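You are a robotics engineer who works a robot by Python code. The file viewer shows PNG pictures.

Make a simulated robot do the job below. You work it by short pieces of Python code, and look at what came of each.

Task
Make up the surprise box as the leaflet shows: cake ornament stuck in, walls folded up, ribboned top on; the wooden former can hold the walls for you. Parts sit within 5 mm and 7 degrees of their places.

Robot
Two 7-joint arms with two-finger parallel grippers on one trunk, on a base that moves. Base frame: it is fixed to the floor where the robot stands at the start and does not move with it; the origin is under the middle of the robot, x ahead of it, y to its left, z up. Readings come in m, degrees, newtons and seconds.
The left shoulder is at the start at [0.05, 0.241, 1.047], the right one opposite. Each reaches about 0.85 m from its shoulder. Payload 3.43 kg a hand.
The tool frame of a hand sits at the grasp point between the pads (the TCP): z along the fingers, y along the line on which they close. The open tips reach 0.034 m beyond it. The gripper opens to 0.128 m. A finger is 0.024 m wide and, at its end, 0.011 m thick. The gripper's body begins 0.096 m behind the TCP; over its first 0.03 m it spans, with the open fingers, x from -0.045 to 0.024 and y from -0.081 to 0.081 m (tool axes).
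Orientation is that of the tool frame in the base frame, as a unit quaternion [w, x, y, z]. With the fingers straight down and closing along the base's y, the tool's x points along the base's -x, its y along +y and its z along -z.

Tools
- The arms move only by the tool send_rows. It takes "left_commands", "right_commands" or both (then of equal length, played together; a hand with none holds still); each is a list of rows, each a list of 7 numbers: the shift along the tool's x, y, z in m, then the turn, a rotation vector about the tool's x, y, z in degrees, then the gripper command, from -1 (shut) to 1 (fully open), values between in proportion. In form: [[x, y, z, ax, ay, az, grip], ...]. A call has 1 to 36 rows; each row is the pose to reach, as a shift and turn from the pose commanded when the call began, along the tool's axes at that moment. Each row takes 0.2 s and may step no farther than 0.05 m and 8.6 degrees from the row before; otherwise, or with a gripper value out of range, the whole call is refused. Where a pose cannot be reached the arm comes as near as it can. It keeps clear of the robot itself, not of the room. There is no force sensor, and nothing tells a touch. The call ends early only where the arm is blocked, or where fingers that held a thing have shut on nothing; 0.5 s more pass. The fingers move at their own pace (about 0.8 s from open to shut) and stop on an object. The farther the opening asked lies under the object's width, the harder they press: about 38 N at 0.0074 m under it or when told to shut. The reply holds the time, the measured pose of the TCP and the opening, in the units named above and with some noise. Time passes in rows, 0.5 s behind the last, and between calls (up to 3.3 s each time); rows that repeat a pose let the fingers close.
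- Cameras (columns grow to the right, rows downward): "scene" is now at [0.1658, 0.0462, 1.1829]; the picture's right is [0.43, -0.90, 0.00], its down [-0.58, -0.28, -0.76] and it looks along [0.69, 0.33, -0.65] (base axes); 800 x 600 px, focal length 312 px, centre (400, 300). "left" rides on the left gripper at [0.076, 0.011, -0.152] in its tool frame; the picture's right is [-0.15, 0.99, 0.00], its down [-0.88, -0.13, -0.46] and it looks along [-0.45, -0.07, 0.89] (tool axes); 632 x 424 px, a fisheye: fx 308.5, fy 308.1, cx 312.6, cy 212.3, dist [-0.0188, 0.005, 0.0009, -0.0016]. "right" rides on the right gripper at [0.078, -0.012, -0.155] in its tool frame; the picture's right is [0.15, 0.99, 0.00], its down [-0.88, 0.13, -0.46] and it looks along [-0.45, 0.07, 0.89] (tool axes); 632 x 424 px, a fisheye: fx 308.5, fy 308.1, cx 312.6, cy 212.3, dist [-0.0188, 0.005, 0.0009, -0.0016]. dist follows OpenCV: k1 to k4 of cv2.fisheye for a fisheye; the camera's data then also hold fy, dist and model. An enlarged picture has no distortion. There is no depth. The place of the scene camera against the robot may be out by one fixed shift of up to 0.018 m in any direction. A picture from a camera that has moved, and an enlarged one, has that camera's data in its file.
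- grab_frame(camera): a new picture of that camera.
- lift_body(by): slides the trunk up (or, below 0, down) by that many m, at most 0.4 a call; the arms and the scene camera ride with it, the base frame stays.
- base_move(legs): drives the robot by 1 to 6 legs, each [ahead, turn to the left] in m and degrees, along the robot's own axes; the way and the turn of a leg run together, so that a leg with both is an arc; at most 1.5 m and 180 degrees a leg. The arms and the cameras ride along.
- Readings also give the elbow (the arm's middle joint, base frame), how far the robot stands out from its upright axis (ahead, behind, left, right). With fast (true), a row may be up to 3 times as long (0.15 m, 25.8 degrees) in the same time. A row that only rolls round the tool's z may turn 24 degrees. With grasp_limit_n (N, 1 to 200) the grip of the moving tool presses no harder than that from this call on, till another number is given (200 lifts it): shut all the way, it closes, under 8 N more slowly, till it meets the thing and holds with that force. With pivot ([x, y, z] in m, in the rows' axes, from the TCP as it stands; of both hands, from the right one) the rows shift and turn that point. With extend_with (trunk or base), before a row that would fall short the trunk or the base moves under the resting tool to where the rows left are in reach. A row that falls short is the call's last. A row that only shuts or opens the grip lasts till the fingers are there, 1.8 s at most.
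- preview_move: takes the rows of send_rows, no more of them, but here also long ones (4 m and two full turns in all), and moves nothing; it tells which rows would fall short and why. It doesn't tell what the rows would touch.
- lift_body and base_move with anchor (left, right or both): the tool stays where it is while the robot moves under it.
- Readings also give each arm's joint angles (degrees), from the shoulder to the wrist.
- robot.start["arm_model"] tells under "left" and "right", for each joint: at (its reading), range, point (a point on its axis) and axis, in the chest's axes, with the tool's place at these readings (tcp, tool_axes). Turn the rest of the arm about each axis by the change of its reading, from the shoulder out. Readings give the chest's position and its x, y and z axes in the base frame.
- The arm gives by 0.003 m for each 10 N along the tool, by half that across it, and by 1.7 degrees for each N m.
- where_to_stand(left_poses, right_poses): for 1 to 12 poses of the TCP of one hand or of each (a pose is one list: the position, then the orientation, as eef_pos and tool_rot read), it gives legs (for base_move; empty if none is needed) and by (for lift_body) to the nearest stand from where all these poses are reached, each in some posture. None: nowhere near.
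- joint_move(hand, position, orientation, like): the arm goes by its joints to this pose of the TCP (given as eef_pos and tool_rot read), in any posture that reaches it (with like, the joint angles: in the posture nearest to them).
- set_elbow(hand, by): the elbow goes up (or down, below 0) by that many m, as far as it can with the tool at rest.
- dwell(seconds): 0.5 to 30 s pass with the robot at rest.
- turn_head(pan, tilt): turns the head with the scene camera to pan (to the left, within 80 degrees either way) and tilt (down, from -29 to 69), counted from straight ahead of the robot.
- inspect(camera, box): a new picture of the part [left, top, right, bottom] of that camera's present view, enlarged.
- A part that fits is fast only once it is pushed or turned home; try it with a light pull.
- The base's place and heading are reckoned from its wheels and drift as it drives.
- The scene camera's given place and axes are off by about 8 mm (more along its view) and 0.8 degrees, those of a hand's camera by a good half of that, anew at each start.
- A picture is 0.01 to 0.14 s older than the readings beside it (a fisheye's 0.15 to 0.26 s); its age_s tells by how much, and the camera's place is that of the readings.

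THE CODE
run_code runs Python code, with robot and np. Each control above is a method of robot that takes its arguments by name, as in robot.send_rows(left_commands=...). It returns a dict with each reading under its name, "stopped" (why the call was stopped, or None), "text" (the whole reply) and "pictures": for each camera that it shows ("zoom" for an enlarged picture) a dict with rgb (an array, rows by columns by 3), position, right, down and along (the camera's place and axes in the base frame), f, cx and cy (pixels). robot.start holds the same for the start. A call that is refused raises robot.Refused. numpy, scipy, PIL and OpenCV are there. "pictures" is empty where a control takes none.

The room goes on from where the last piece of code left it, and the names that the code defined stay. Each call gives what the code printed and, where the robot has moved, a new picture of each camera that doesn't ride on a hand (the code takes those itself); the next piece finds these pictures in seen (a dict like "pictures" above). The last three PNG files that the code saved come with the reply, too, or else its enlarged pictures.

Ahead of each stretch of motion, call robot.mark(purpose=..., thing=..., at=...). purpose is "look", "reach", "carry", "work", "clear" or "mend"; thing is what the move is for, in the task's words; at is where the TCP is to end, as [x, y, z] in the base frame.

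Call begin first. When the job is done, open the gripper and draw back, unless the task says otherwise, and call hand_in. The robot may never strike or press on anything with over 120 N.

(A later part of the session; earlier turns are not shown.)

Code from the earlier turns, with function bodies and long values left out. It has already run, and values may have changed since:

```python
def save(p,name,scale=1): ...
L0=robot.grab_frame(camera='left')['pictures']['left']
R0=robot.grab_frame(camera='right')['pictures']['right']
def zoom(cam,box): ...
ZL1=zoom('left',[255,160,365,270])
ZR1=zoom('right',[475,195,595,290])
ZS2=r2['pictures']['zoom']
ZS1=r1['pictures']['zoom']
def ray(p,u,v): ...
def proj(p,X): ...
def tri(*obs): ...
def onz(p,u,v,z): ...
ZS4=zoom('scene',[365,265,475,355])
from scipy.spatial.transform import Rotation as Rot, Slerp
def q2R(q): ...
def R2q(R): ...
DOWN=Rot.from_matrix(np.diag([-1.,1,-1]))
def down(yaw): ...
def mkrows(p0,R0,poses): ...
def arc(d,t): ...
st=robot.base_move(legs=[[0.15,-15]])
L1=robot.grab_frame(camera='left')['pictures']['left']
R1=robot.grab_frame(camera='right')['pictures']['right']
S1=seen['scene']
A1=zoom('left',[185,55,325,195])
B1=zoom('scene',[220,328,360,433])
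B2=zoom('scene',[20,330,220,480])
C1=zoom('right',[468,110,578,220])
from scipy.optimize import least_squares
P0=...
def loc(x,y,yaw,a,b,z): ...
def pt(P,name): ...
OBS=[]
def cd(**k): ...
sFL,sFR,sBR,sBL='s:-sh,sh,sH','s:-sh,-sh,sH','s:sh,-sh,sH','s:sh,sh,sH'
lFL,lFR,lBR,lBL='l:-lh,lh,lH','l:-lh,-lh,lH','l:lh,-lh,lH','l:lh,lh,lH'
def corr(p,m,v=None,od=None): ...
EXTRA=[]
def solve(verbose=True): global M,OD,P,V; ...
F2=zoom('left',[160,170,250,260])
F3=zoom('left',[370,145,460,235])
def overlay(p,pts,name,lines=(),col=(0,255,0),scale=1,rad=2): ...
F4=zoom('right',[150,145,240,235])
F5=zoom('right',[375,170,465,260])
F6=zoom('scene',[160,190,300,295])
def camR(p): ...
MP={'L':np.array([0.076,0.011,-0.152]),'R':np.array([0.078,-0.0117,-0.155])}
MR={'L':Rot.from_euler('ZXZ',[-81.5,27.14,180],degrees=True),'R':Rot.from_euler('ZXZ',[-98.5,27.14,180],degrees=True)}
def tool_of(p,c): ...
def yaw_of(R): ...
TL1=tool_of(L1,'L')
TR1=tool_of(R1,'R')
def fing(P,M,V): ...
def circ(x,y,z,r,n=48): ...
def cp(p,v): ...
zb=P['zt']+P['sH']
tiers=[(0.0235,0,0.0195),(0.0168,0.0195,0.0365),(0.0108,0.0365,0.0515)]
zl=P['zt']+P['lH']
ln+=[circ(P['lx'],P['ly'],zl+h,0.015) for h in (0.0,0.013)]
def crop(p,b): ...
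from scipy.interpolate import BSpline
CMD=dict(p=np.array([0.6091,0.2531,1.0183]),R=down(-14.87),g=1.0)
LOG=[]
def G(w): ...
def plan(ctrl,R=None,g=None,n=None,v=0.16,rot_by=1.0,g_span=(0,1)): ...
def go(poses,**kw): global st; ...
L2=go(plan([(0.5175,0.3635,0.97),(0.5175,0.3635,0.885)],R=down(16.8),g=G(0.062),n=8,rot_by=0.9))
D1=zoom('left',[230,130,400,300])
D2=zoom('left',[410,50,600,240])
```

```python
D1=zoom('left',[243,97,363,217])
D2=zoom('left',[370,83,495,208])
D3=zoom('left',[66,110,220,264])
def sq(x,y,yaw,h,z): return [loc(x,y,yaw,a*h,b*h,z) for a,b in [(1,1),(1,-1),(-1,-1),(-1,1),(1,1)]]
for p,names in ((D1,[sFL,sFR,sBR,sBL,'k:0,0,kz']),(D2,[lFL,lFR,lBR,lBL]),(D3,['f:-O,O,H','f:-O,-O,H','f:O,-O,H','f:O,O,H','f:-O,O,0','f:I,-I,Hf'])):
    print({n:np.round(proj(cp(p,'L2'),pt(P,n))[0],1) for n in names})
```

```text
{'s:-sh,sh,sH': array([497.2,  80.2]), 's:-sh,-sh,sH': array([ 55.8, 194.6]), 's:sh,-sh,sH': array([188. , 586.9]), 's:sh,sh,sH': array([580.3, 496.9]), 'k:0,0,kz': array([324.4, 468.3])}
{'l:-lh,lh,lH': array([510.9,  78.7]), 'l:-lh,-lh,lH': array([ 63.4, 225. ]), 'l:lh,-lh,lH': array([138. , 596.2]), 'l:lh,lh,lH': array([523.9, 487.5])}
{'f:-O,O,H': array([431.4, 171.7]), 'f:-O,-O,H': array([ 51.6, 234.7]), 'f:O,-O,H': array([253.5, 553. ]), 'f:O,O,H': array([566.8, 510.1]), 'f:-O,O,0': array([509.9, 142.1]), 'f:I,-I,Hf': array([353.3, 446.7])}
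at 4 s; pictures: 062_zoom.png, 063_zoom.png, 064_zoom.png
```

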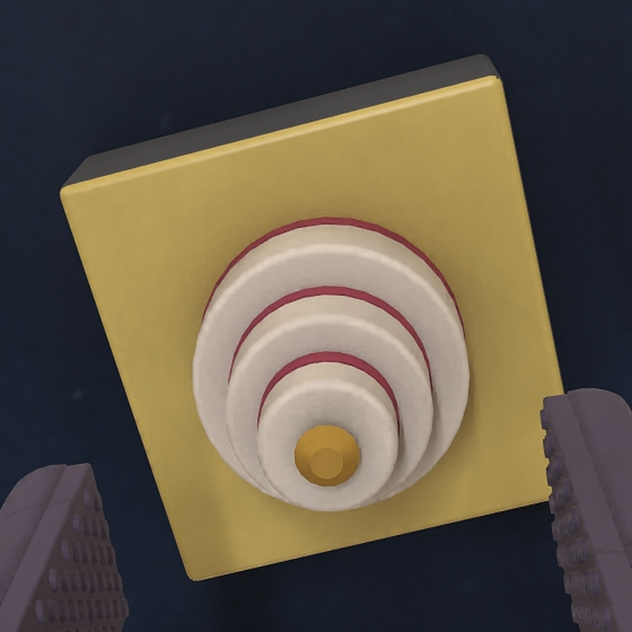

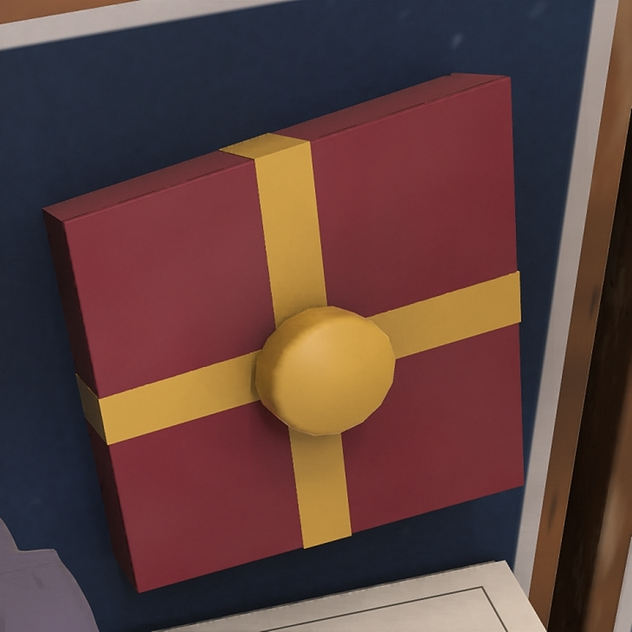

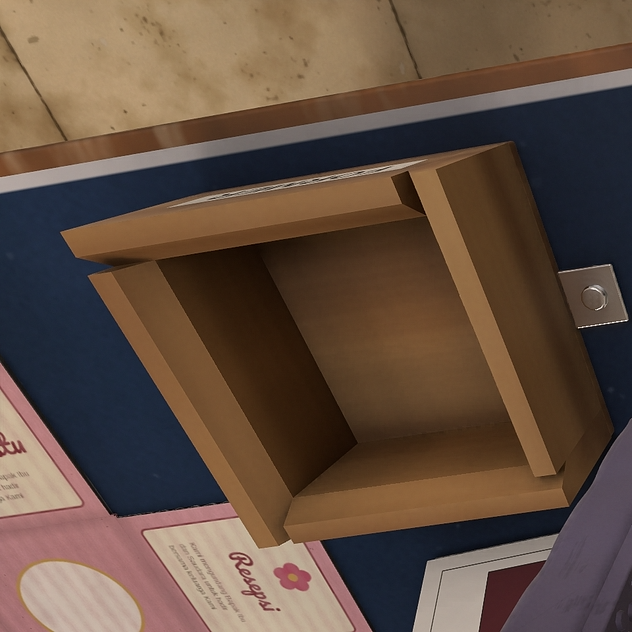

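```python
OBS.append((D1,'L','L2',{sFL:(498,76),sFR:(59,190),sBR:(191,582),'k:0,0,kz':(326,463)}))
OBS.append((D2,'L','L2',{lFL:(510,77),lFR:(64,222),lBR:(139,592),lBL:(523,485),'l:-lh,-lh,0':(42,209)}))
OBS.append((D3,'L','L2',{'f:-O,O,H':(436,166),'f:-O,-O,H':(60,232),'f:O,-O,H':(259,548),'f:O,O,H':(569,505),'f:-O,O,0':(511,141),'f:I,-I,Hf':(357,443),'f:-I,-O,H':(88,275),'f:I,O,H':(557,473),'f:I,T,H':(534,476),'f:-O,T,H':(408,171),'f:-O,I,H':(391,175),'f:-I,-I,Hc':(157,261)}))
P0.update(P);solve()
```

```text
S1 rms 0.70 []
L1 rms 0.87 []
R1 rms 0.87 [('f:-O,O,0', array([-3.9, -1.1]))]
S0 rms 0.97 []
L0 rms 0.99 []
R0 rms 0.58 []
S1 rms 0.58 []
L1 rms 0.65 []
R1 rms 0.52 []
S0 rms 0.58 []
R0 rms 0.66 []
L1 rms 0.79 []
S1 rms 0.88 []
S0 rms 0.76 []
L0 rms 1.06 []
R0 rms 0.74 []
L2 rms 0.40 []
L2 rms 0.50 []
L2 rms 1.20 [('f:-O,O,H', array([-0.6,  2.8]))]
{'zt': '0.7501±0.0008', 'cx': '0.7394±0.0007', 'cy': '0.0167±0.0004', 'cyaw': '16.7998±0.0775', 'cw': '0.0435±0.0001', 'cL': '0.1296±0.0002', 'cf': '0.1076±0.0002', 'ct': '0.0005±0.0004', 'fx': '0.5696±0.0005', 'fy': '0.1945±0.0003', 'fyaw': '16.8537±0.0755', 'O': '0.0602±0.0001', 'I': '0.0463±0.0001', 'T': '0.0522±0.0001', 'H': '0.0566±0.0002', 'Hc': '0.0461±0.0003', 'Hf': '0.0050±0.0003', 'sx': '0.5177±0.0005', 'sy': '0.3637±0.0005', 'syaw': '22.0178±0.0988', 'sh': '0.0393±0.0001', 'sH': '0.0282±0.0003', 'kx': '0.5173±0.0005', 'ky': '0.3636±0.0004', 'kz': '0.0864±0.0005', 'lx': '0.4849±0.0005', 'ly': '0.4920±0.0006', 'lyaw': '25.8599±0.0966', 'lh': '0.0486±0.0001', 'lH': '0.0229±0.0003', 'pw': '0.0117±0.0001', 'ph': '0.0644±0.0002', 'pz': '0.0341±0.0004'}
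{'L': array([ 0.0054, -0.0016, -0.0133,  0.1889,  0.1209,  0.1926]), 'R': array([ 0.0019, -0.0019,  0.0004,  0.0693,  0.4   ,  0.0518]), 'S': array([ 0.0033,  0.002 , -0.0053, -0.5347,  0.0579,  0.5888])} [0.001  0.0004 0.0444]
[0.0004 0.0004 0.0007 0.0779 0.0825 0.0672]
{'L0': array([-0.0001,  0.0004,  0.0001, -0.0095,  0.0342, -0.0244]), 'L1': array([ 0.0002, -0.0003,  0.0001,  0.    ,  0.0539,  0.0956]), 'L2': array([ 0.0002,  0.0007, -0.0011, -0.04  , -0.0706, -0.0411]), 'R0': array([-0.0002,  0.0001,  0.0002, -0.0204,  0.0142, -0.0413]), 'R1': array([ 0.0001, -0.0004, -0.0001,  0.0531, -0.0015, -0.0403]), 'S0': array([-0.0005,  0.0001, -0.0004, -0.0123, -0.0107,  0.0278]), 'S1': array([ 0.0005, -0.0001,  0.0004,  0.0036,  0.0117, -0.0182])}
at 4 s; pictures: none, as the robot has not moved
```

```python
ps=plan([(0.5173,0.3634,0.8352)],n=4,g=G(0.052))
ps.append((ps[-1][0],ps[-1][1],-1))
L3=go(ps,grasp_limit_n=28)
E1=zoom('left',[240,120,370,250])
E2=zoom('scene',[100,320,240,425])
```

```text
stopped None t 6.6 
cmd [0.5173 0.3634 0.8352] [16.8  0.  -0. ] 
read [0.5178, 0.3631, 0.8364] [16.5518  0.0165  0.1134] 
cam [0.518  0.3646 0.8353] [16.5489  0.1288  0.1553] 
width 0.0323 q [43.3, 116.6, -51.6, 127.5, 102.4, -74.8, 47.5] chest [0.1493, -0.0177, 1.0472]
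at 7 s; pictures: scene, 068_zoom.png, 069_zoom.png
```

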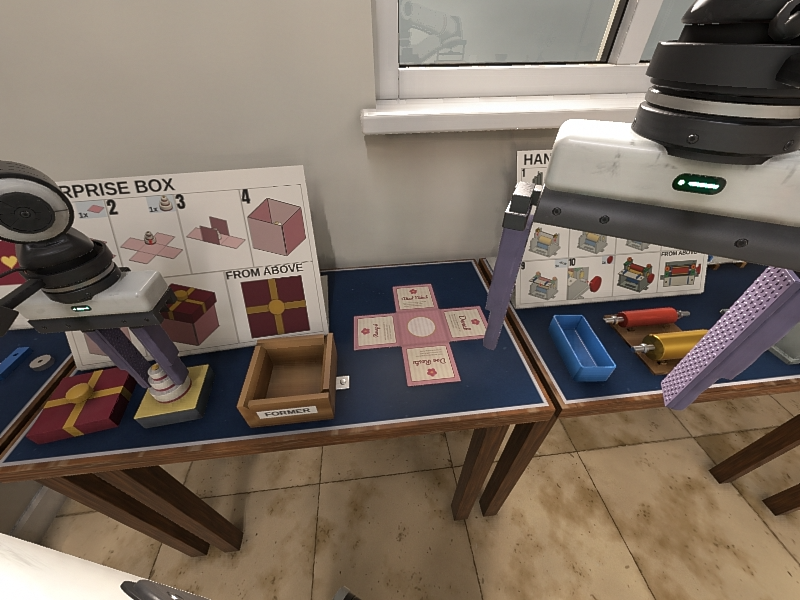

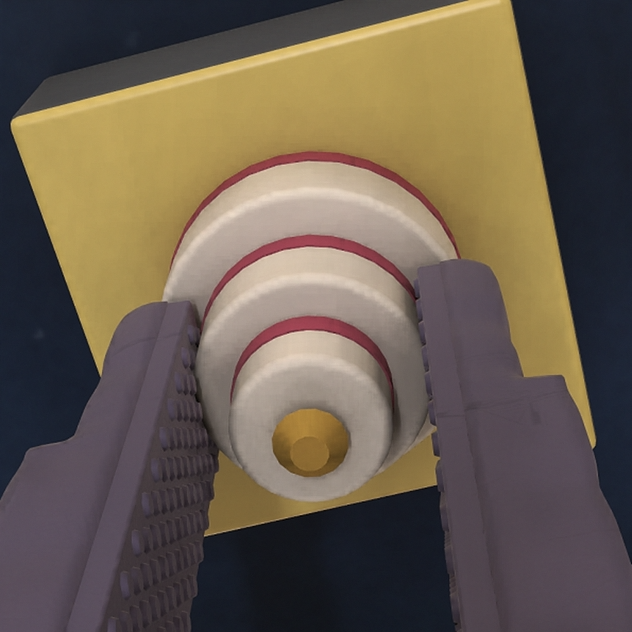

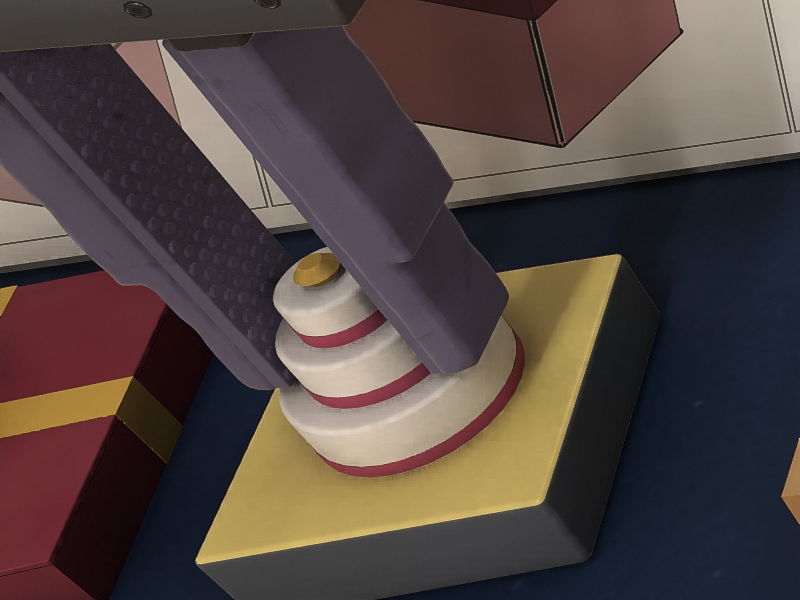

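```python
robot.mark(purpose='carry',thing='cake ornament',at=[0.7394,0.0167,0.809])
L4=go(plan([(0.5173,0.3634,0.915),(0.585,0.225,0.925),(0.739,0.016,0.905),(0.739,0.016,0.826)],n=15))
H1=zoom('left',[170,40,450,320])
H2=zoom('scene',[345,278,497,392])
H3=zoom('left',[240,120,370,250])
```

```text
stopped None t 10.7 
cmd [0.739 0.016 0.826] [16.8  0.  -0. ] 
read [0.7393, 0.0167, 0.8258] [16.5517 -0.1298 -0.0969] 
cam [0.7397 0.0169 0.8252] [16.6035 -0.063  -0.0102] 
width 0.0323 q [86.4, 29.3, -80.8, 73.1, 84.8, -96.2, 74.7] chest [0.1494, -0.0184, 1.0444]
at 11 s; pictures: scene, 074_zoom.png, 075_zoom.png, 076_zoom.png
```

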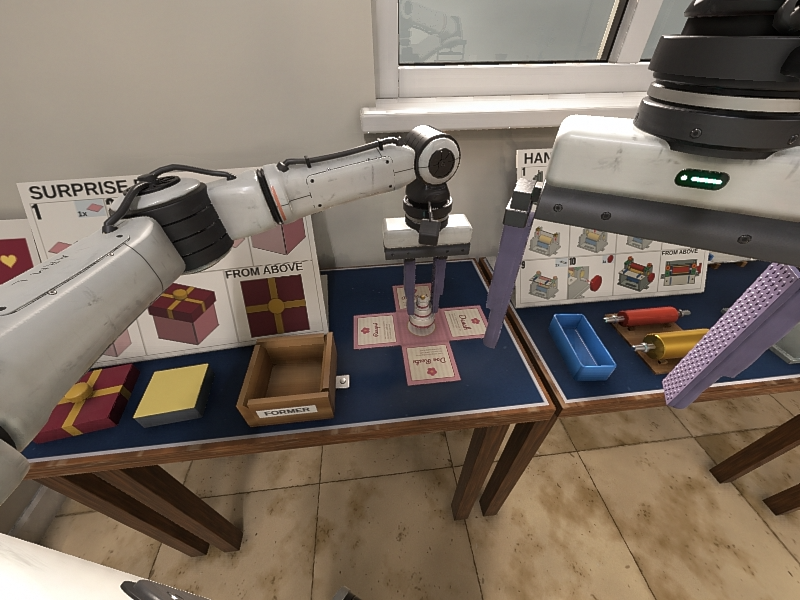

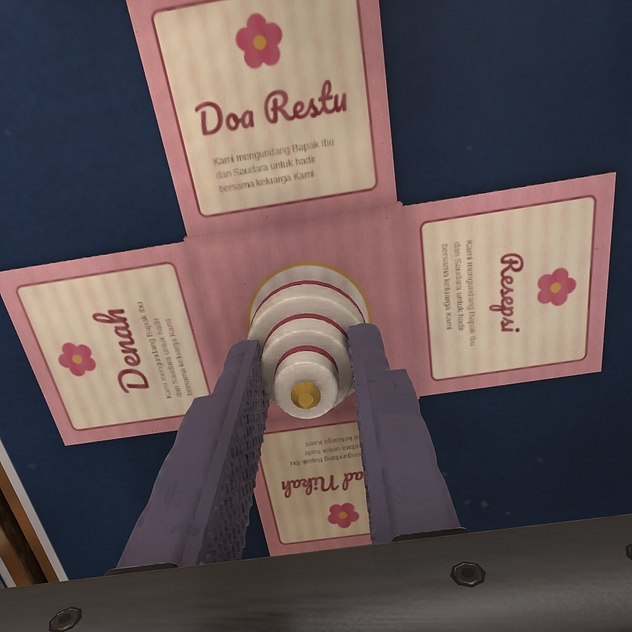

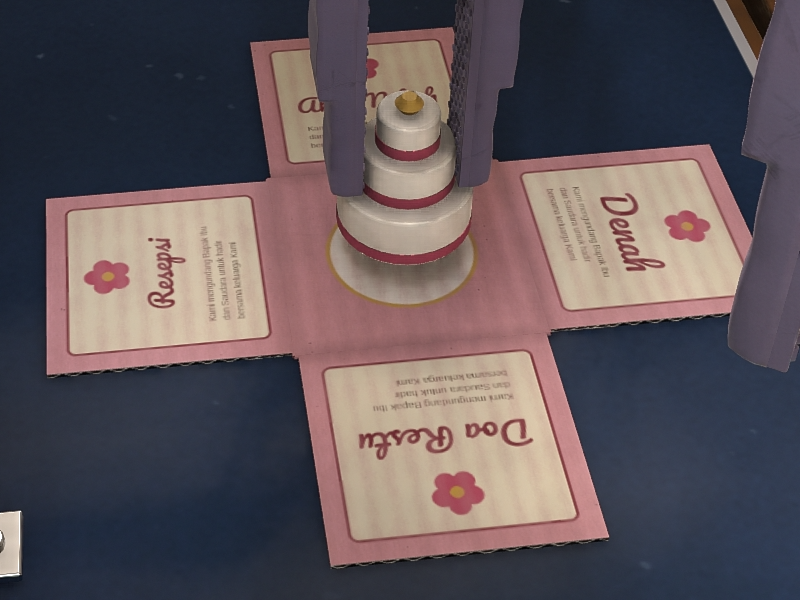

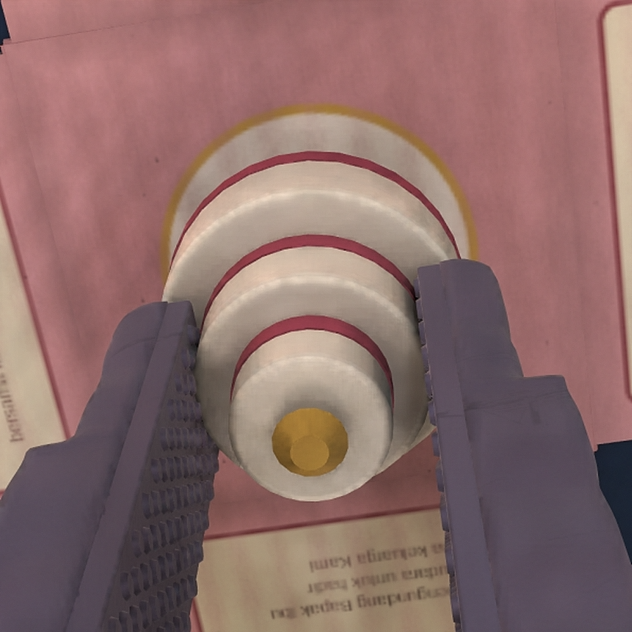

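```python
OBS.append((H1,'L','L4',cd(leftF=(616,172),leftB=(601,372),rightB=(64,445),ff=(260,41),fl=(556,287),fb=(344,515),fr=(77,359))))
P0.update(P);solve(False)
print({k:round(P[k],4) for k in ('zt','cx','cy','cyaw','ct','fx','fy','fyaw','lx','ly','lyaw')},M['L'],V['L4'])
q=cp(H3,'L4')
t4,R4=tool_of(L4,'L')
zc=t4[2]+0.0012
print('cherry',onz(q,309,453,zc),' tool',t4, 'cherry at grasp',onz(cp(E1,'L3'),309,454,P['zt']+P['kz']),tool_of(L3,'L')[0])
q1=cp(H1,'L4');zz=P['zt']+0.002
print('base corners',onz(q1,184,238,zz),onz(q1,401,202,zz))
ck=onz(q,309,453,zc)
overlay(q,[],'o1.png',[circ(P['cx'],P['cy'],zz,0.0275),circ(ck[0],ck[1],t4[2]-0.0565,0.0238),sq(P['cx'],P['cy'],P['cyaw'],0.045,zz)],scale=1.5)
```

```text
{'zt': np.float64(0.75), 'cx': np.float64(0.7395), 'cy': np.float64(0.0166), 'cyaw': np.float64(16.7967), 'ct': np.float64(0.0005), 'fx': np.float64(0.5695), 'fy': np.float64(0.1945), 'fyaw': np.float64(16.8499), 'lx': np.float64(0.4849), 'ly': np.float64(0.4921), 'lyaw': np.float64(25.8553)} [ 0.0053 -0.0016 -0.0134  0.1916  0.1281  0.1977] [ 0.      0.0001 -0.0002 -0.0123  0.0051  0.0011]
cherry [0.7382 0.0165 0.8264]  tool [0.7397 0.0169 0.8252] cherry at grasp [0.5165 0.3641 0.8364] [0.518  0.3646 0.8353]
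base corners [ 0.7092 -0.0392  0.752 ] [0.683  0.0462 0.752 ]
at 11 s; pictures: o1.png
```

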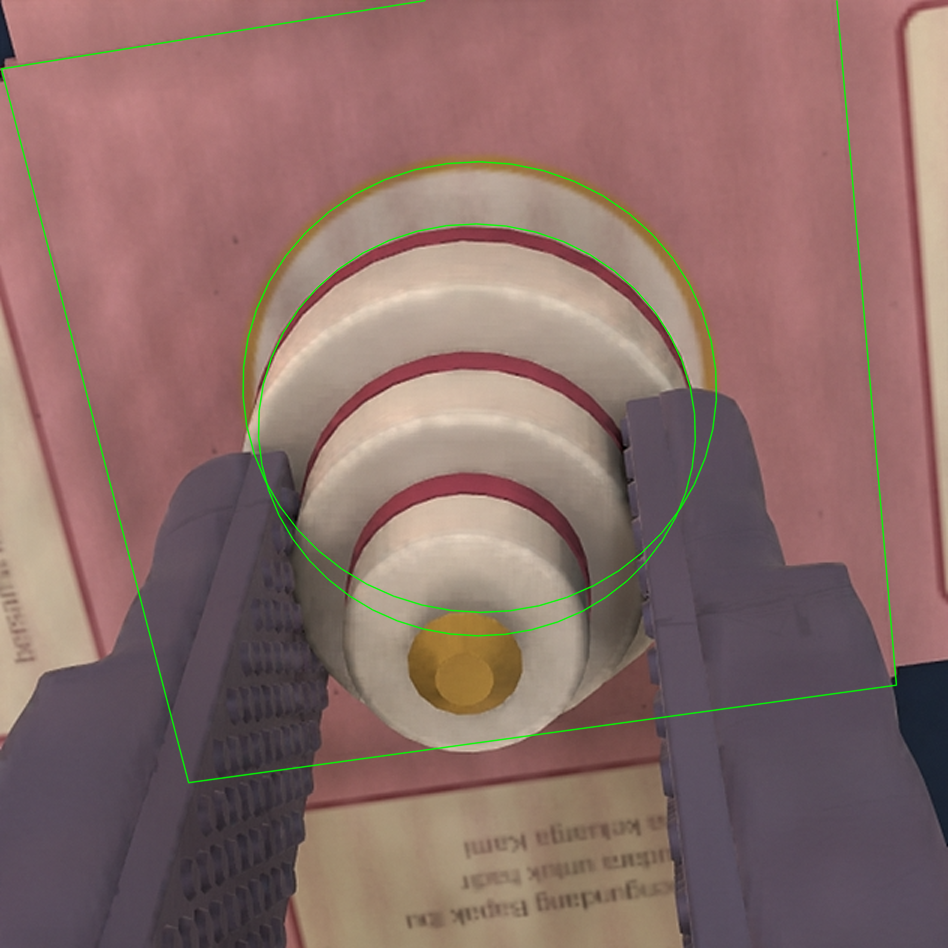

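```python
robot.mark(purpose='work',thing='cake ornament',at=[0.7398,0.0161,0.8055])
ps=plan([(0.7398,0.0161,0.815),(0.7398,0.0161,0.8055)],n=5)
ps+=[ps[-1]]*2
L5=go(ps)
I1=zoom('left',[170,40,450,320])
I2=zoom('scene',[345,278,497,392])
I3=zoom('left',[240,120,370,250])
```

```text
stopped None t 12.1 
cmd [0.7398 0.0161 0.8055] [16.8  0.  -0. ] 
read [0.7398, 0.0171, 0.8081] [16.5519  0.0969 -0.1298] 
cam [0.7407 0.0165 0.8069] [16.7044 -0.058  -0.011 ] 
width 0.0323 q [84.5, 29.3, -81.1, 72.9, 83.6, -94.4, 74.4] chest [0.1492, -0.0184, 1.0444]
at 12 s; pictures: scene, 081_zoom.png, 082_zoom.png, 083_zoom.png
```

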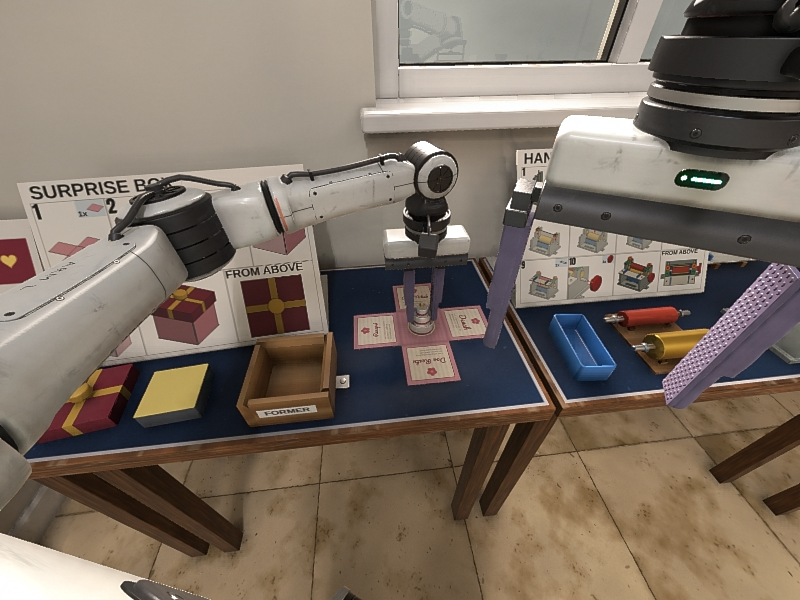

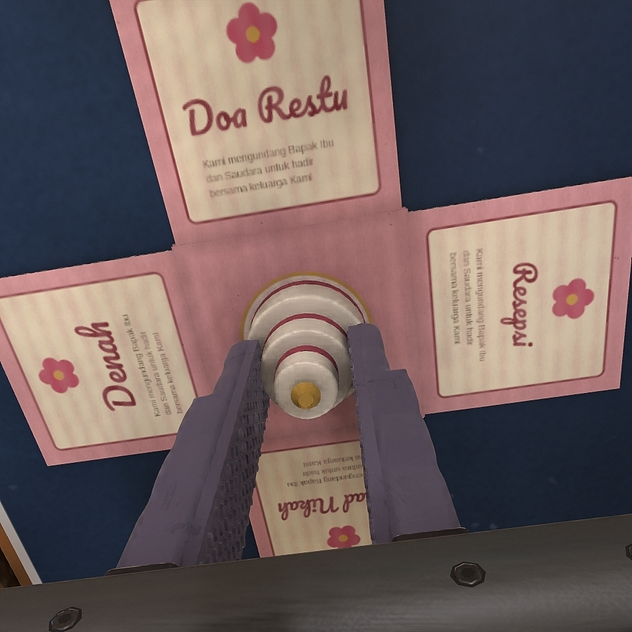

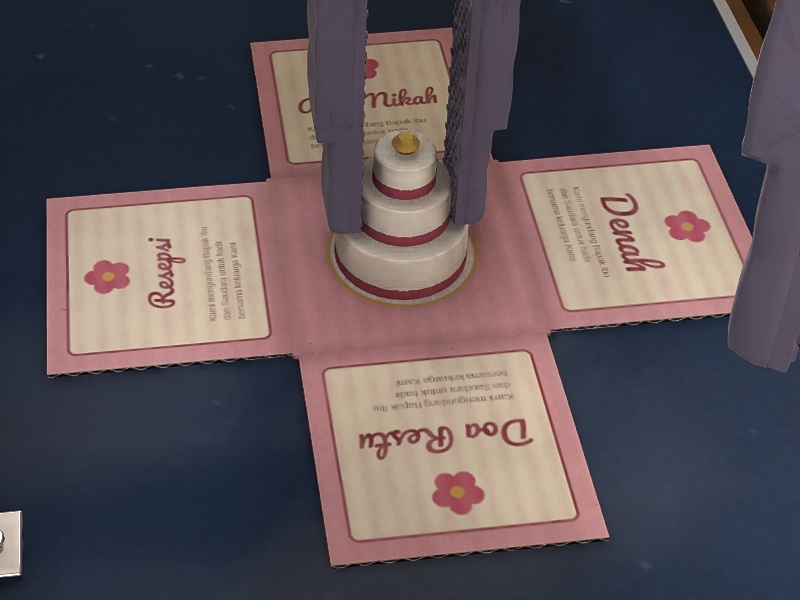

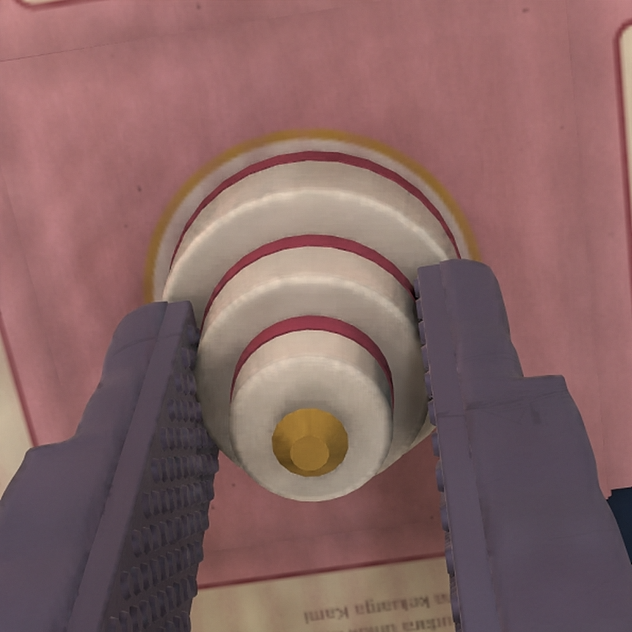

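```python
robot.mark(purpose='work',thing='cake ornament',at=[0.7398,0.0161,0.835])
Rw=CMD['R']
ps=[(np.array([0.7398,0.0161,z_]),Rw,-1) for z_ in (0.803,0.803,0.803,0.803,0.808,0.816,0.827,0.835)]
L6=go(ps)
J1=zoom('left',[150,20,470,340])
J2=zoom('scene',[345,270,497,384])
J3=zoom('right',[330,175,490,320])
```

```text
stopped None t 14.2 
cmd [0.7398 0.0161 0.835 ] [16.8  0.  -0. ] 
read [0.7401, 0.0173, 0.8363] [16.4384 -0.0164 -0.1134] 
cam [0.7409 0.0169 0.8338] [16.5647  0.0847 -0.0852] 
width 0.0323 q [87.9, 29.3, -81.4, 72.8, 86.0, -96.6, 74.6] chest [0.1494, -0.0183, 1.044]
at 14 s; pictures: scene, 088_zoom.png, 089_zoom.png, 090_zoom.png
```

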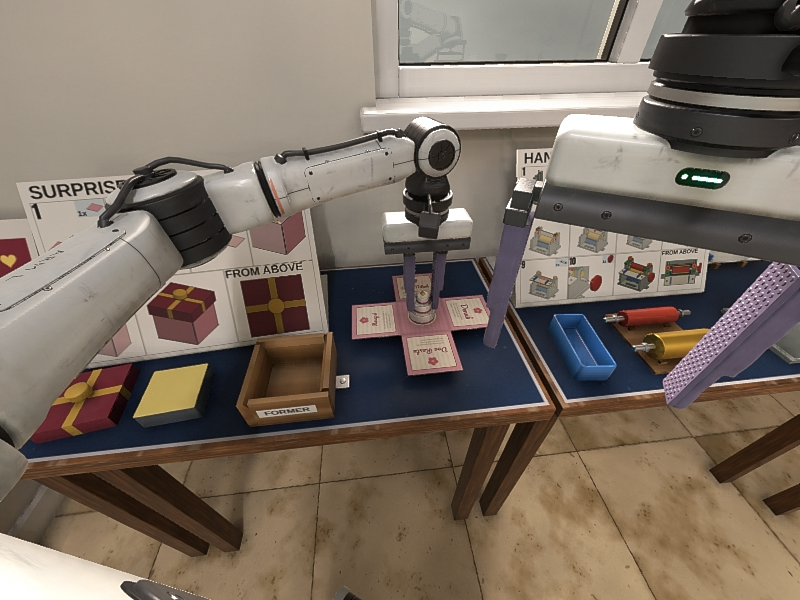

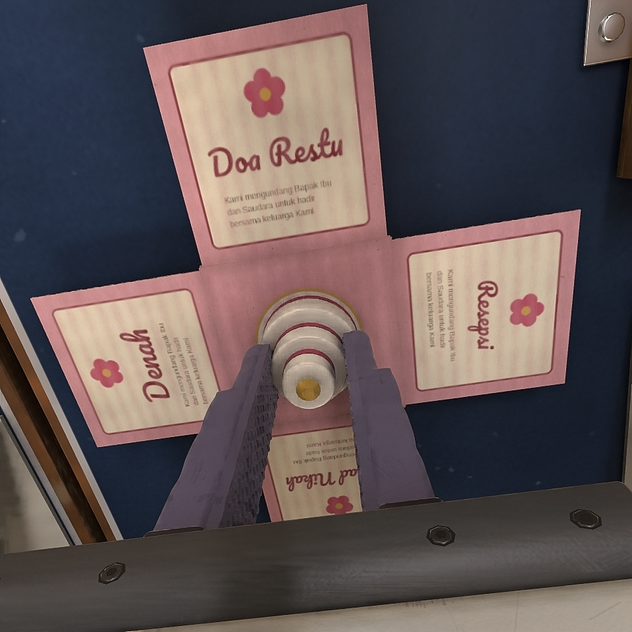

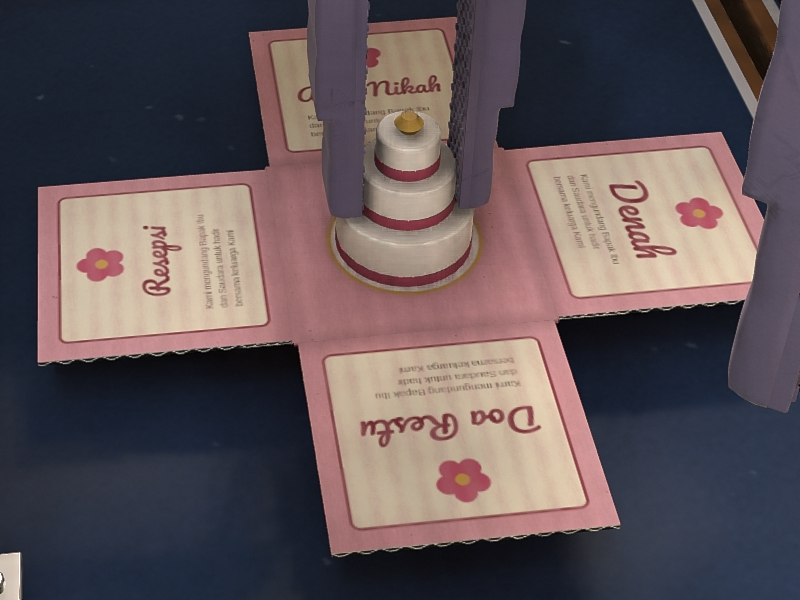

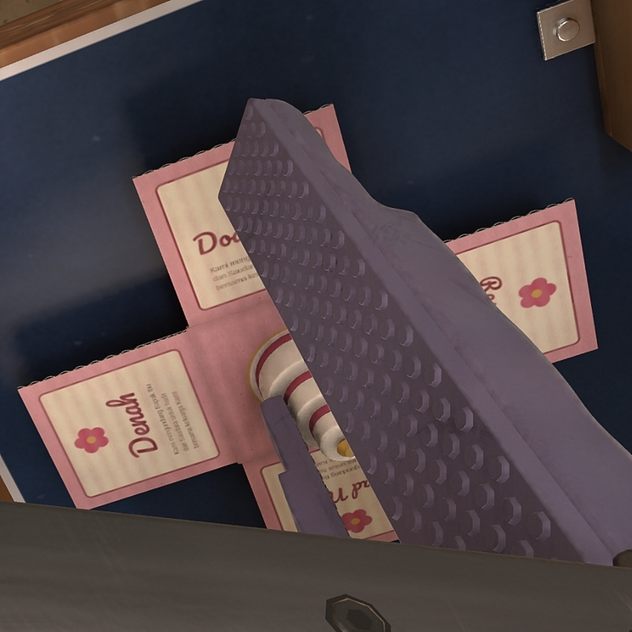

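```python
lbr=tri((cp(L1,'L1'),286.5,192),(cp(R1,'R1'),503,222));ltr=tri((cp(R1,'R1'),575.5,375.5),(cp(S1,'S1'),304,165));lbl=tri((cp(L1,'L1'),488,14),(cp(B2,'S1'),231,156))
print(lbr,ltr,lbl)
lbr,ltr,lbl=lbr[0],ltr[0],lbl[0]
e1=(lbl-lbr);e2=(ltr-lbr)
LP=np.array([lbr+a*e1+b*e2 for a in np.linspace(0,1,90) for b in np.linspace(0,1,70)])
from scipy.spatial import cKDTree
KT=cKDTree(LP)
edge=[(a*0.13,b) for a in (1,-1) for b in np.linspace(-.044,.044,5)];edge+=[(b,a) for a,b in edge]
def clear(p): return KT.query(np.array([loc(p[0],p[1],16.8,a,b,p[2]-0.058) for a,b in edge]))[0].min()
def nt(n,t,z): return loc(0,0,16.8,n,t,z)
# card in hand
t6,R6=tool_of(L6,'L');q=cp(J1,'L6')
zc=t6[2]-0.0555
fl=[onz(q,*uv,zc-0.001) for uv in [(265,93),(526,311),(339,506),(106,373)]];print(np.mean(fl,0),t6,CMD['p'],np.linalg.norm(fl[0]-fl[2]),np.linalg.norm(fl[1]-fl[3]),np.degrees(np.arctan2(*(fl[2]-fl[0])[1::-1])),np.degrees(np.arctan2(*(fl[1]-fl[3])[1::-1]))-90)
tgt=np.array([P['fx']+0.0002,P['fy']-0.0005,0.876])
ps=plan([(0.735,0.016,0.905),nt(0.625,-0.10,0.92),(tgt[0],tgt[1],0.915),tgt],n=12,R=down(16.9))
for p_,_,_ in ps: print(p_,round(clear(p_),3))
print(clear(np.r_[tgt[:2],0.865]))
```

```text
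(array([0.6864, 0.1846, 0.7529]), array([0.0004, 0.0004])) (array([0.817 , 0.2333, 1.0157]), array([0.0002, 0.0002])) (array([0.5353, 0.5765, 0.7535]), array([0.0004, 0.0004]))
[0.7399 0.0158 0.7773] [0.7409 0.0169 0.8338] [0.7398 0.0161 0.835 ] 0.2151902713145188 0.21558625383536656 16.829681423884345 16.79885832624241
[0.7385 0.0164 0.8474] 0.048
[0.7341 0.0183 0.867 ] 0.046
[0.7225 0.0248 0.8897] 0.037
[0.7007 0.0381 0.907 ] 0.036
[0.6725 0.0562 0.9136] 0.053
[0.6448 0.0786 0.9167] 0.049
[0.6207 0.105  0.918 ] 0.02
[0.6018 0.1335 0.9177] 0.019
[0.5872 0.1608 0.9146] 0.021
[0.576  0.1822 0.9044] 0.018
[0.5706 0.1924 0.8883] 0.012
[0.5697 0.194  0.876 ] 0.006
0.0010913945951343447
at 14 s; pictures: none, as the robot has not moved
```

```python
a=tri((cp(B1,'S1'),516,9),(cp(C1,'R1'),228,546),(cp(A1,'L1'),543,585));print(a)
b=tri((cp(B1,'S1'),184,56),(cp(C1,'R1'),451,459),(cp(ZS4,'S0'),156,103),(cp(L1,'L1'),358.5,135.5));print(b)
c=tri((cp(ZS1,'S0'),699,379),(cp(L1,'L1'),334.5,236.5),(cp(R1,'R1'),546,269.5));print(c)
d=tri((cp(ZS1,'S0'),773,42),(cp(R1,'R1'),575.5,375.5),(cp(S1,'S1'),304,165));print(d)
Q=np.array([a[0],b[0],c[0],d[0],lbl,lbr]);m=Q.mean(0);nn=np.linalg.svd(Q-m)[2][2];nn*=np.sign(nn[2]);print(nn,(Q-m)@nn)
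for zz in (0.8067,0.812,0.82):
    print(zz,[(loc(P['fx'],P['fy'],P['fyaw'],0.1296,b_,zz)-m)@nn for b_ in (0.0435,-0.0435)])
```

```text
(array([0.6805, 0.2176, 0.7644]), array([0.0004, 0.0003, 0.0007]))
(array([0.645 , 0.3148, 0.7626]), array([0.0002, 0.0005, 0.0004, 0.0004]))
(array([0.7329, 0.2371, 0.8487]), array([0.0025, 0.0009, 0.0021]))
(array([0.8228, 0.2378, 1.0137]), array([0.0009, 0.0006, 0.0014]))
[-0.812  -0.3174  0.4898] [ 0.0019 -0.001  -0.0056  0.0021  0.0006  0.002 ]
0.8067 [np.float64(0.004459025479142614), np.float64(0.010408250277731266)]
0.812 [np.float64(0.007054959013952204), np.float64(0.013004183812540857)]
0.82 [np.float64(0.010973349255174117), np.float64(0.016922574053762768)]
at 14 s; pictures: none, as the robot has not moved
```

```python
robot.mark(purpose='carry',thing='surprise box card with the cake ornament',at=[0.5697,0.194,0.88])
tgt=np.array([P['fx']-0.0001,P['fy']+0.0001,0.880])
ps=plan([(0.735,0.016,0.91),nt(0.615,-0.095,0.932),(tgt[0],tgt[1],0.925),tgt],n=12,R=down(16.85))
print([round(clear(p_),3) for p_,_,_ in ps])
L7=go(ps)
K1=zoom('left',[200,80,420,300])
K2=zoom('scene',[170,285,390,450])
K3=zoom('right',[455,95,600,240])
```

```text
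[np.float64(0.048), np.float64(0.046), np.float64(0.038), np.float64(0.039), np.float64(0.059), np.float64(0.051), np.float64(0.027), np.float64(0.029), np.float64(0.028), np.float64(0.022), np.float64(0.014), np.float64(0.008)]
stopped None t 17.0 
cmd [0.5694 0.1946 0.88  ] [16.85  0.   -0.  ] 
read [0.5683, 0.1956, 0.8801] [16.4384 -0.0164 -0.1134] 
cam [0.5684 0.1969 0.8792] [16.629  -0.0341 -0.019 ] 
width 0.0323 q [91.0, 74.1, -76.6, 125.1, 98.6, -101.5, 83.3] chest [0.1506, -0.0189, 1.0467]
at 17 s; pictures: scene, 095_zoom.png, 096_zoom.png, 097_zoom.png
```

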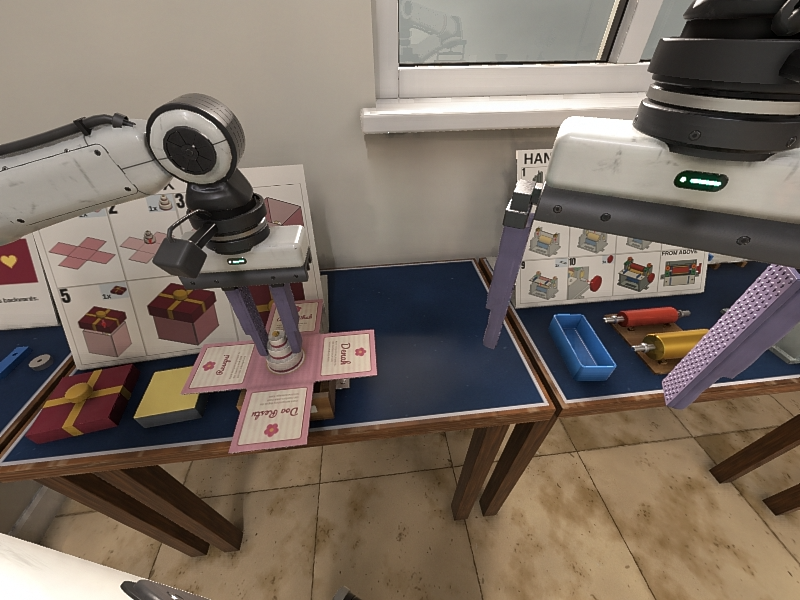

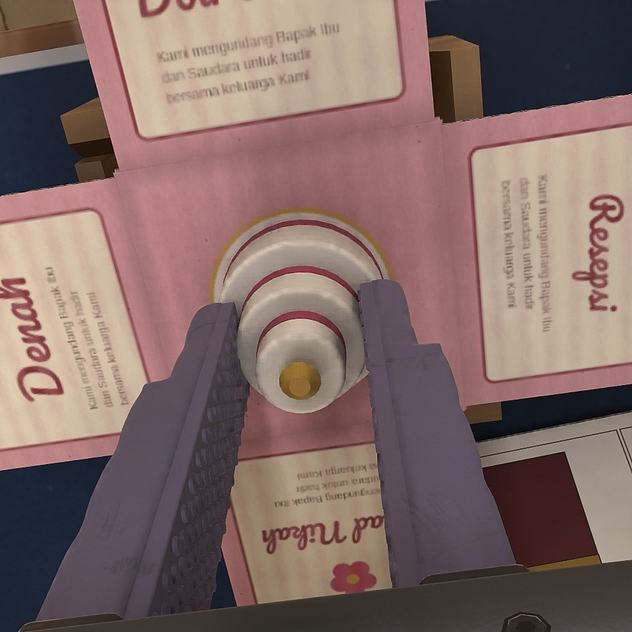

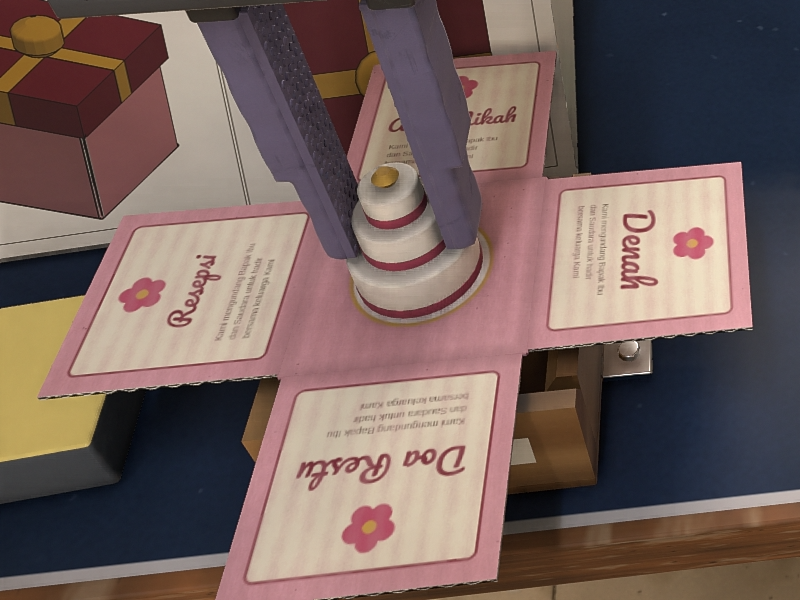

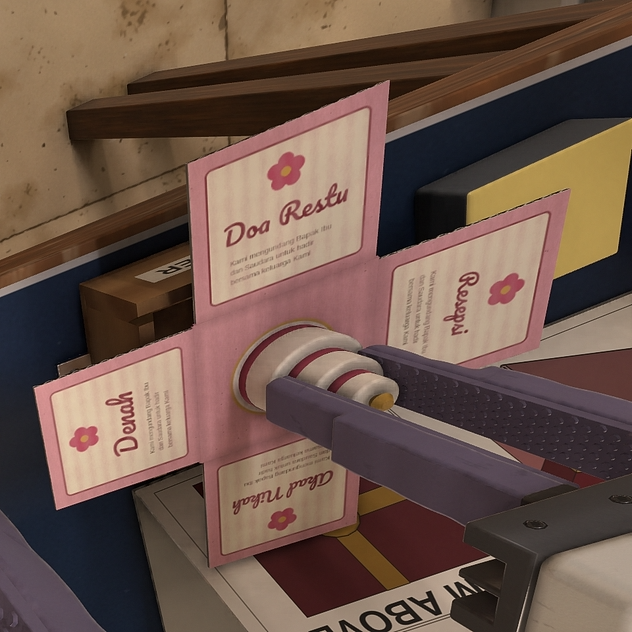

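```python
def refine(p,c,o,sp=0.001,sr=0.1):
    f=lambda v:np.r_[(proj(corr(p,M[c],v),np.array([pt(P,k) for k in o]))-np.array(list(o.values()))).ravel(),v/np.array([sp]*3+[sr]*3)]
    s=least_squares(f,np.zeros(6),x_scale=[sp]*3+[sr]*3);print('refine',s.x,np.round(s.fun[:-6],1));return s.x
v7=refine(K1,'L',{'f:-O,O,H':(476,46),'f:-O,-O,H':(60,116),'f:O,O,H':(502,419),'f:-T,-O,H':(68,144),'f:-I,-O,H':(75,164)})
q=corr(K1,M['L'],v7)
vs=refine(K2,'S',{'f:-O,-O,H':(575,408),'f:-O,O,H':(242,442),'f:-O,-O,0':(596,485),'f:O,-O,H':(590,174)});qs=corr(K2,M['S'],vs)
vr=refine(K3,'R',{'f:-O,-O,0':(80,283),'f:-O,-O,H':(137,301),sFR:(467,196)});qr=corr(K3,M['R'],vr)
cFL=tri((q,442,118),(qs,277,378),(qr,380,256));cFR=tri((q,114,170),(qs,526,354),(qr,193,323));print(cFL,cFR)
fl=[tri((qs,369,528),(qr,286,171))[0],tri((qs,142,294),(qr,505,288))[0],tri((q,353,578),(qr,282,519))[0],tri((qs,693,243),(qr,84,438))[0]];print(np.array(fl),np.mean(fl,0))
t7,R7=tool_of(L7,'L');zc=t7[2]-0.0555+(q['position']-corr(K1,M['L'])['position'])[2]
a,b=onz(q,442,118,zc),onz(q,114,170,zc);e=(a-b);w=np.linalg.norm(e);e/=w
print(zc,w,np.degrees(np.arctan2(e[1],e[0]))-90,(a+b)/2+np.array([e[1],-e[0],0])*w/2,'cherry',onz(q,298,387,zc+0.0567),'former',P['fx'],P['fy'])
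```

```text
refine [-0.0004  0.0018 -0.0012 -0.0398 -0.0553  0.0214] [ 1.8 -0.1 -0.3  0.  -1.  -0.2  0.1  0.4 -1.   0.4]
refine [ 0.0005 -0.0003 -0.      0.0369  0.0406 -0.0333] [-0.4  0.  -0.2  0.5  0.5 -0.5  0.3 -0.2]
refine [-0.0009  0.0005 -0.0006 -0.0026  0.0664 -0.1247] [-0.8  0.7 -0.4  2.1  0.6 -2.4]
(array([0.5125, 0.2256, 0.8249]), array([0.0003, 0.0011, 0.0011])) (array([0.5382, 0.1392, 0.8243]), array([0.0001, 0.0006, 0.0005]))
[[0.4659 0.1642 0.8252]
 [0.5366 0.2961 0.8269]
 [0.6722 0.2268 0.825 ]
 [0.601  0.0924 0.8241]] [0.5689 0.1949 0.8253]
0.8256623114700966 0.0898290919461654 16.657377883563754 [0.5682 0.1955 0.8257] cherry [0.5682 0.1956 0.8824] former 0.5695259541566932 0.19453117168813158
at 17 s; pictures: none, as the robot has not moved
```

```python
robot.mark(purpose='work',thing='walls of the surprise box in the wooden former',at=[0.5705,0.1938,0.811])
L8=go(plan([(0.5705,0.1938,0.872),(0.5705,0.1938,0.866),(0.5705,0.1938,0.843)],n=9,R=down(17.0)))
K4=zoom('left',[130,50,490,410])
K5=zoom('scene',[190,285,390,435])
K6=zoom('right',[455,95,600,240])
```

```text
stopped None t 19.2 
cmd [0.5705 0.1938 0.843 ] [17.  0. -0.] 
read [0.5692, 0.1942, 0.8527] [16.6819 -0.3403  0.0499] 
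cam [0.5714 0.1955 0.8526] [16.9346 -0.3271  0.0133] 
width 0.0324 q [87.3, 74.6, -78.3, 125.8, 94.6, -97.7, 83.3] chest [0.1478, -0.019, 1.0457]
at 19 s; pictures: scene, 102_zoom.png, 103_zoom.png, 104_zoom.png
```

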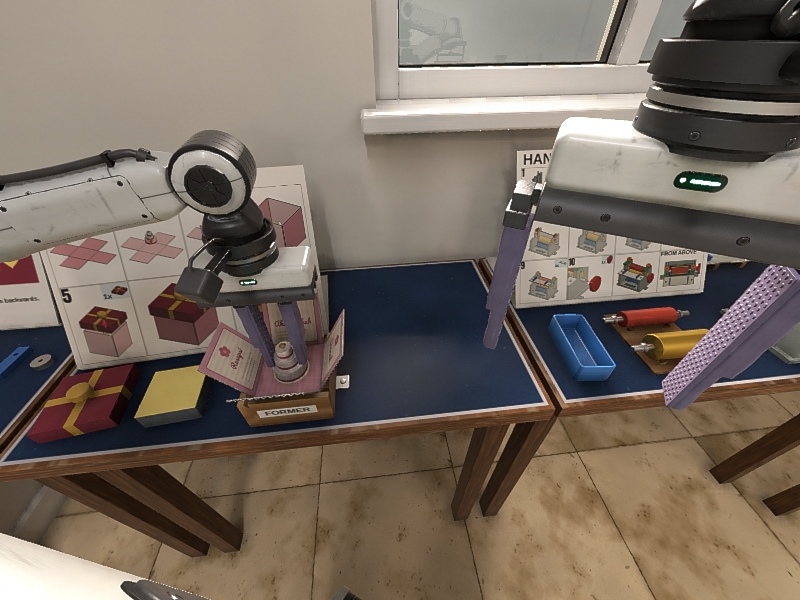

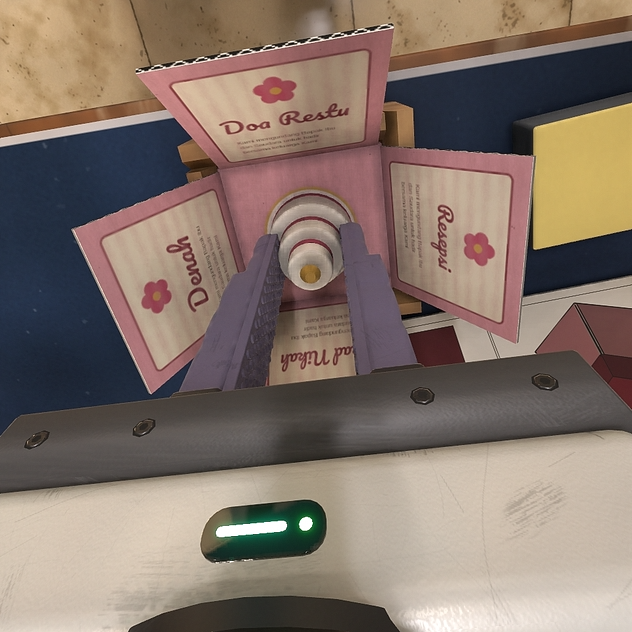

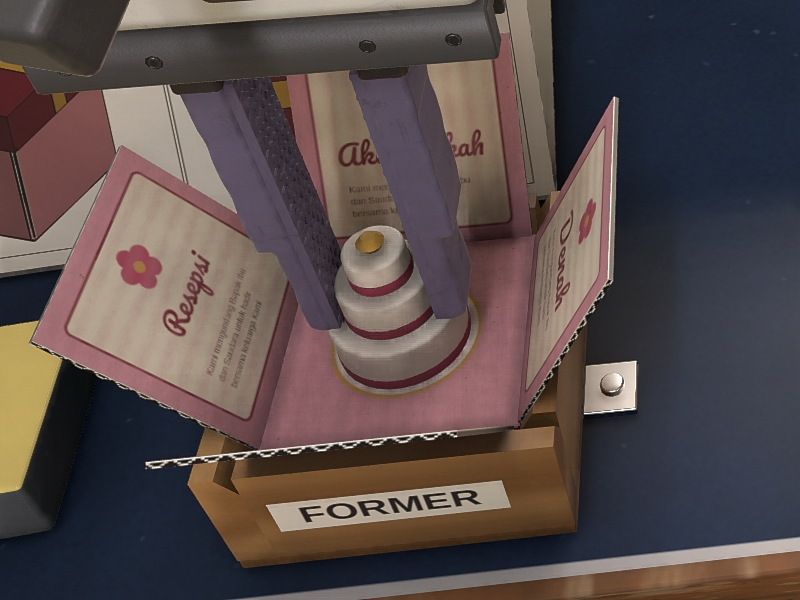

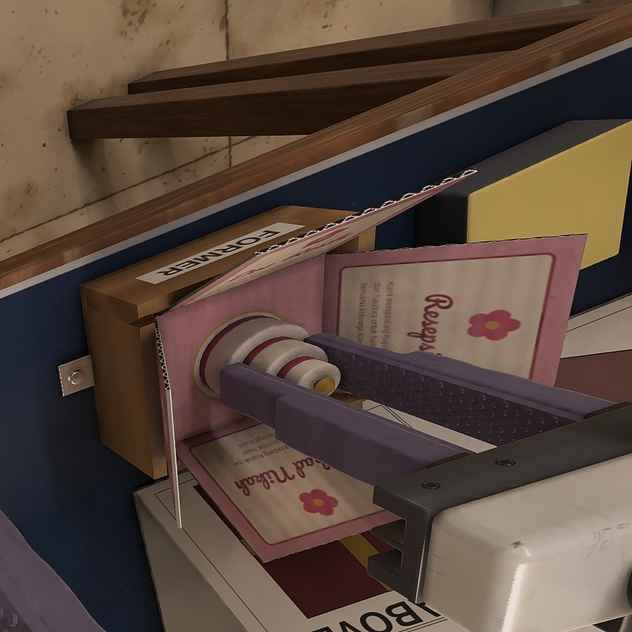

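```python
K7=zoom('left',[200,80,420,300])
K8=zoom('left',[240,120,370,250])
K9=zoom('scene',[222,335,352,432])
```

```text
at 19 s; pictures: 106_zoom.png, 107_zoom.png, 108_zoom.png
```

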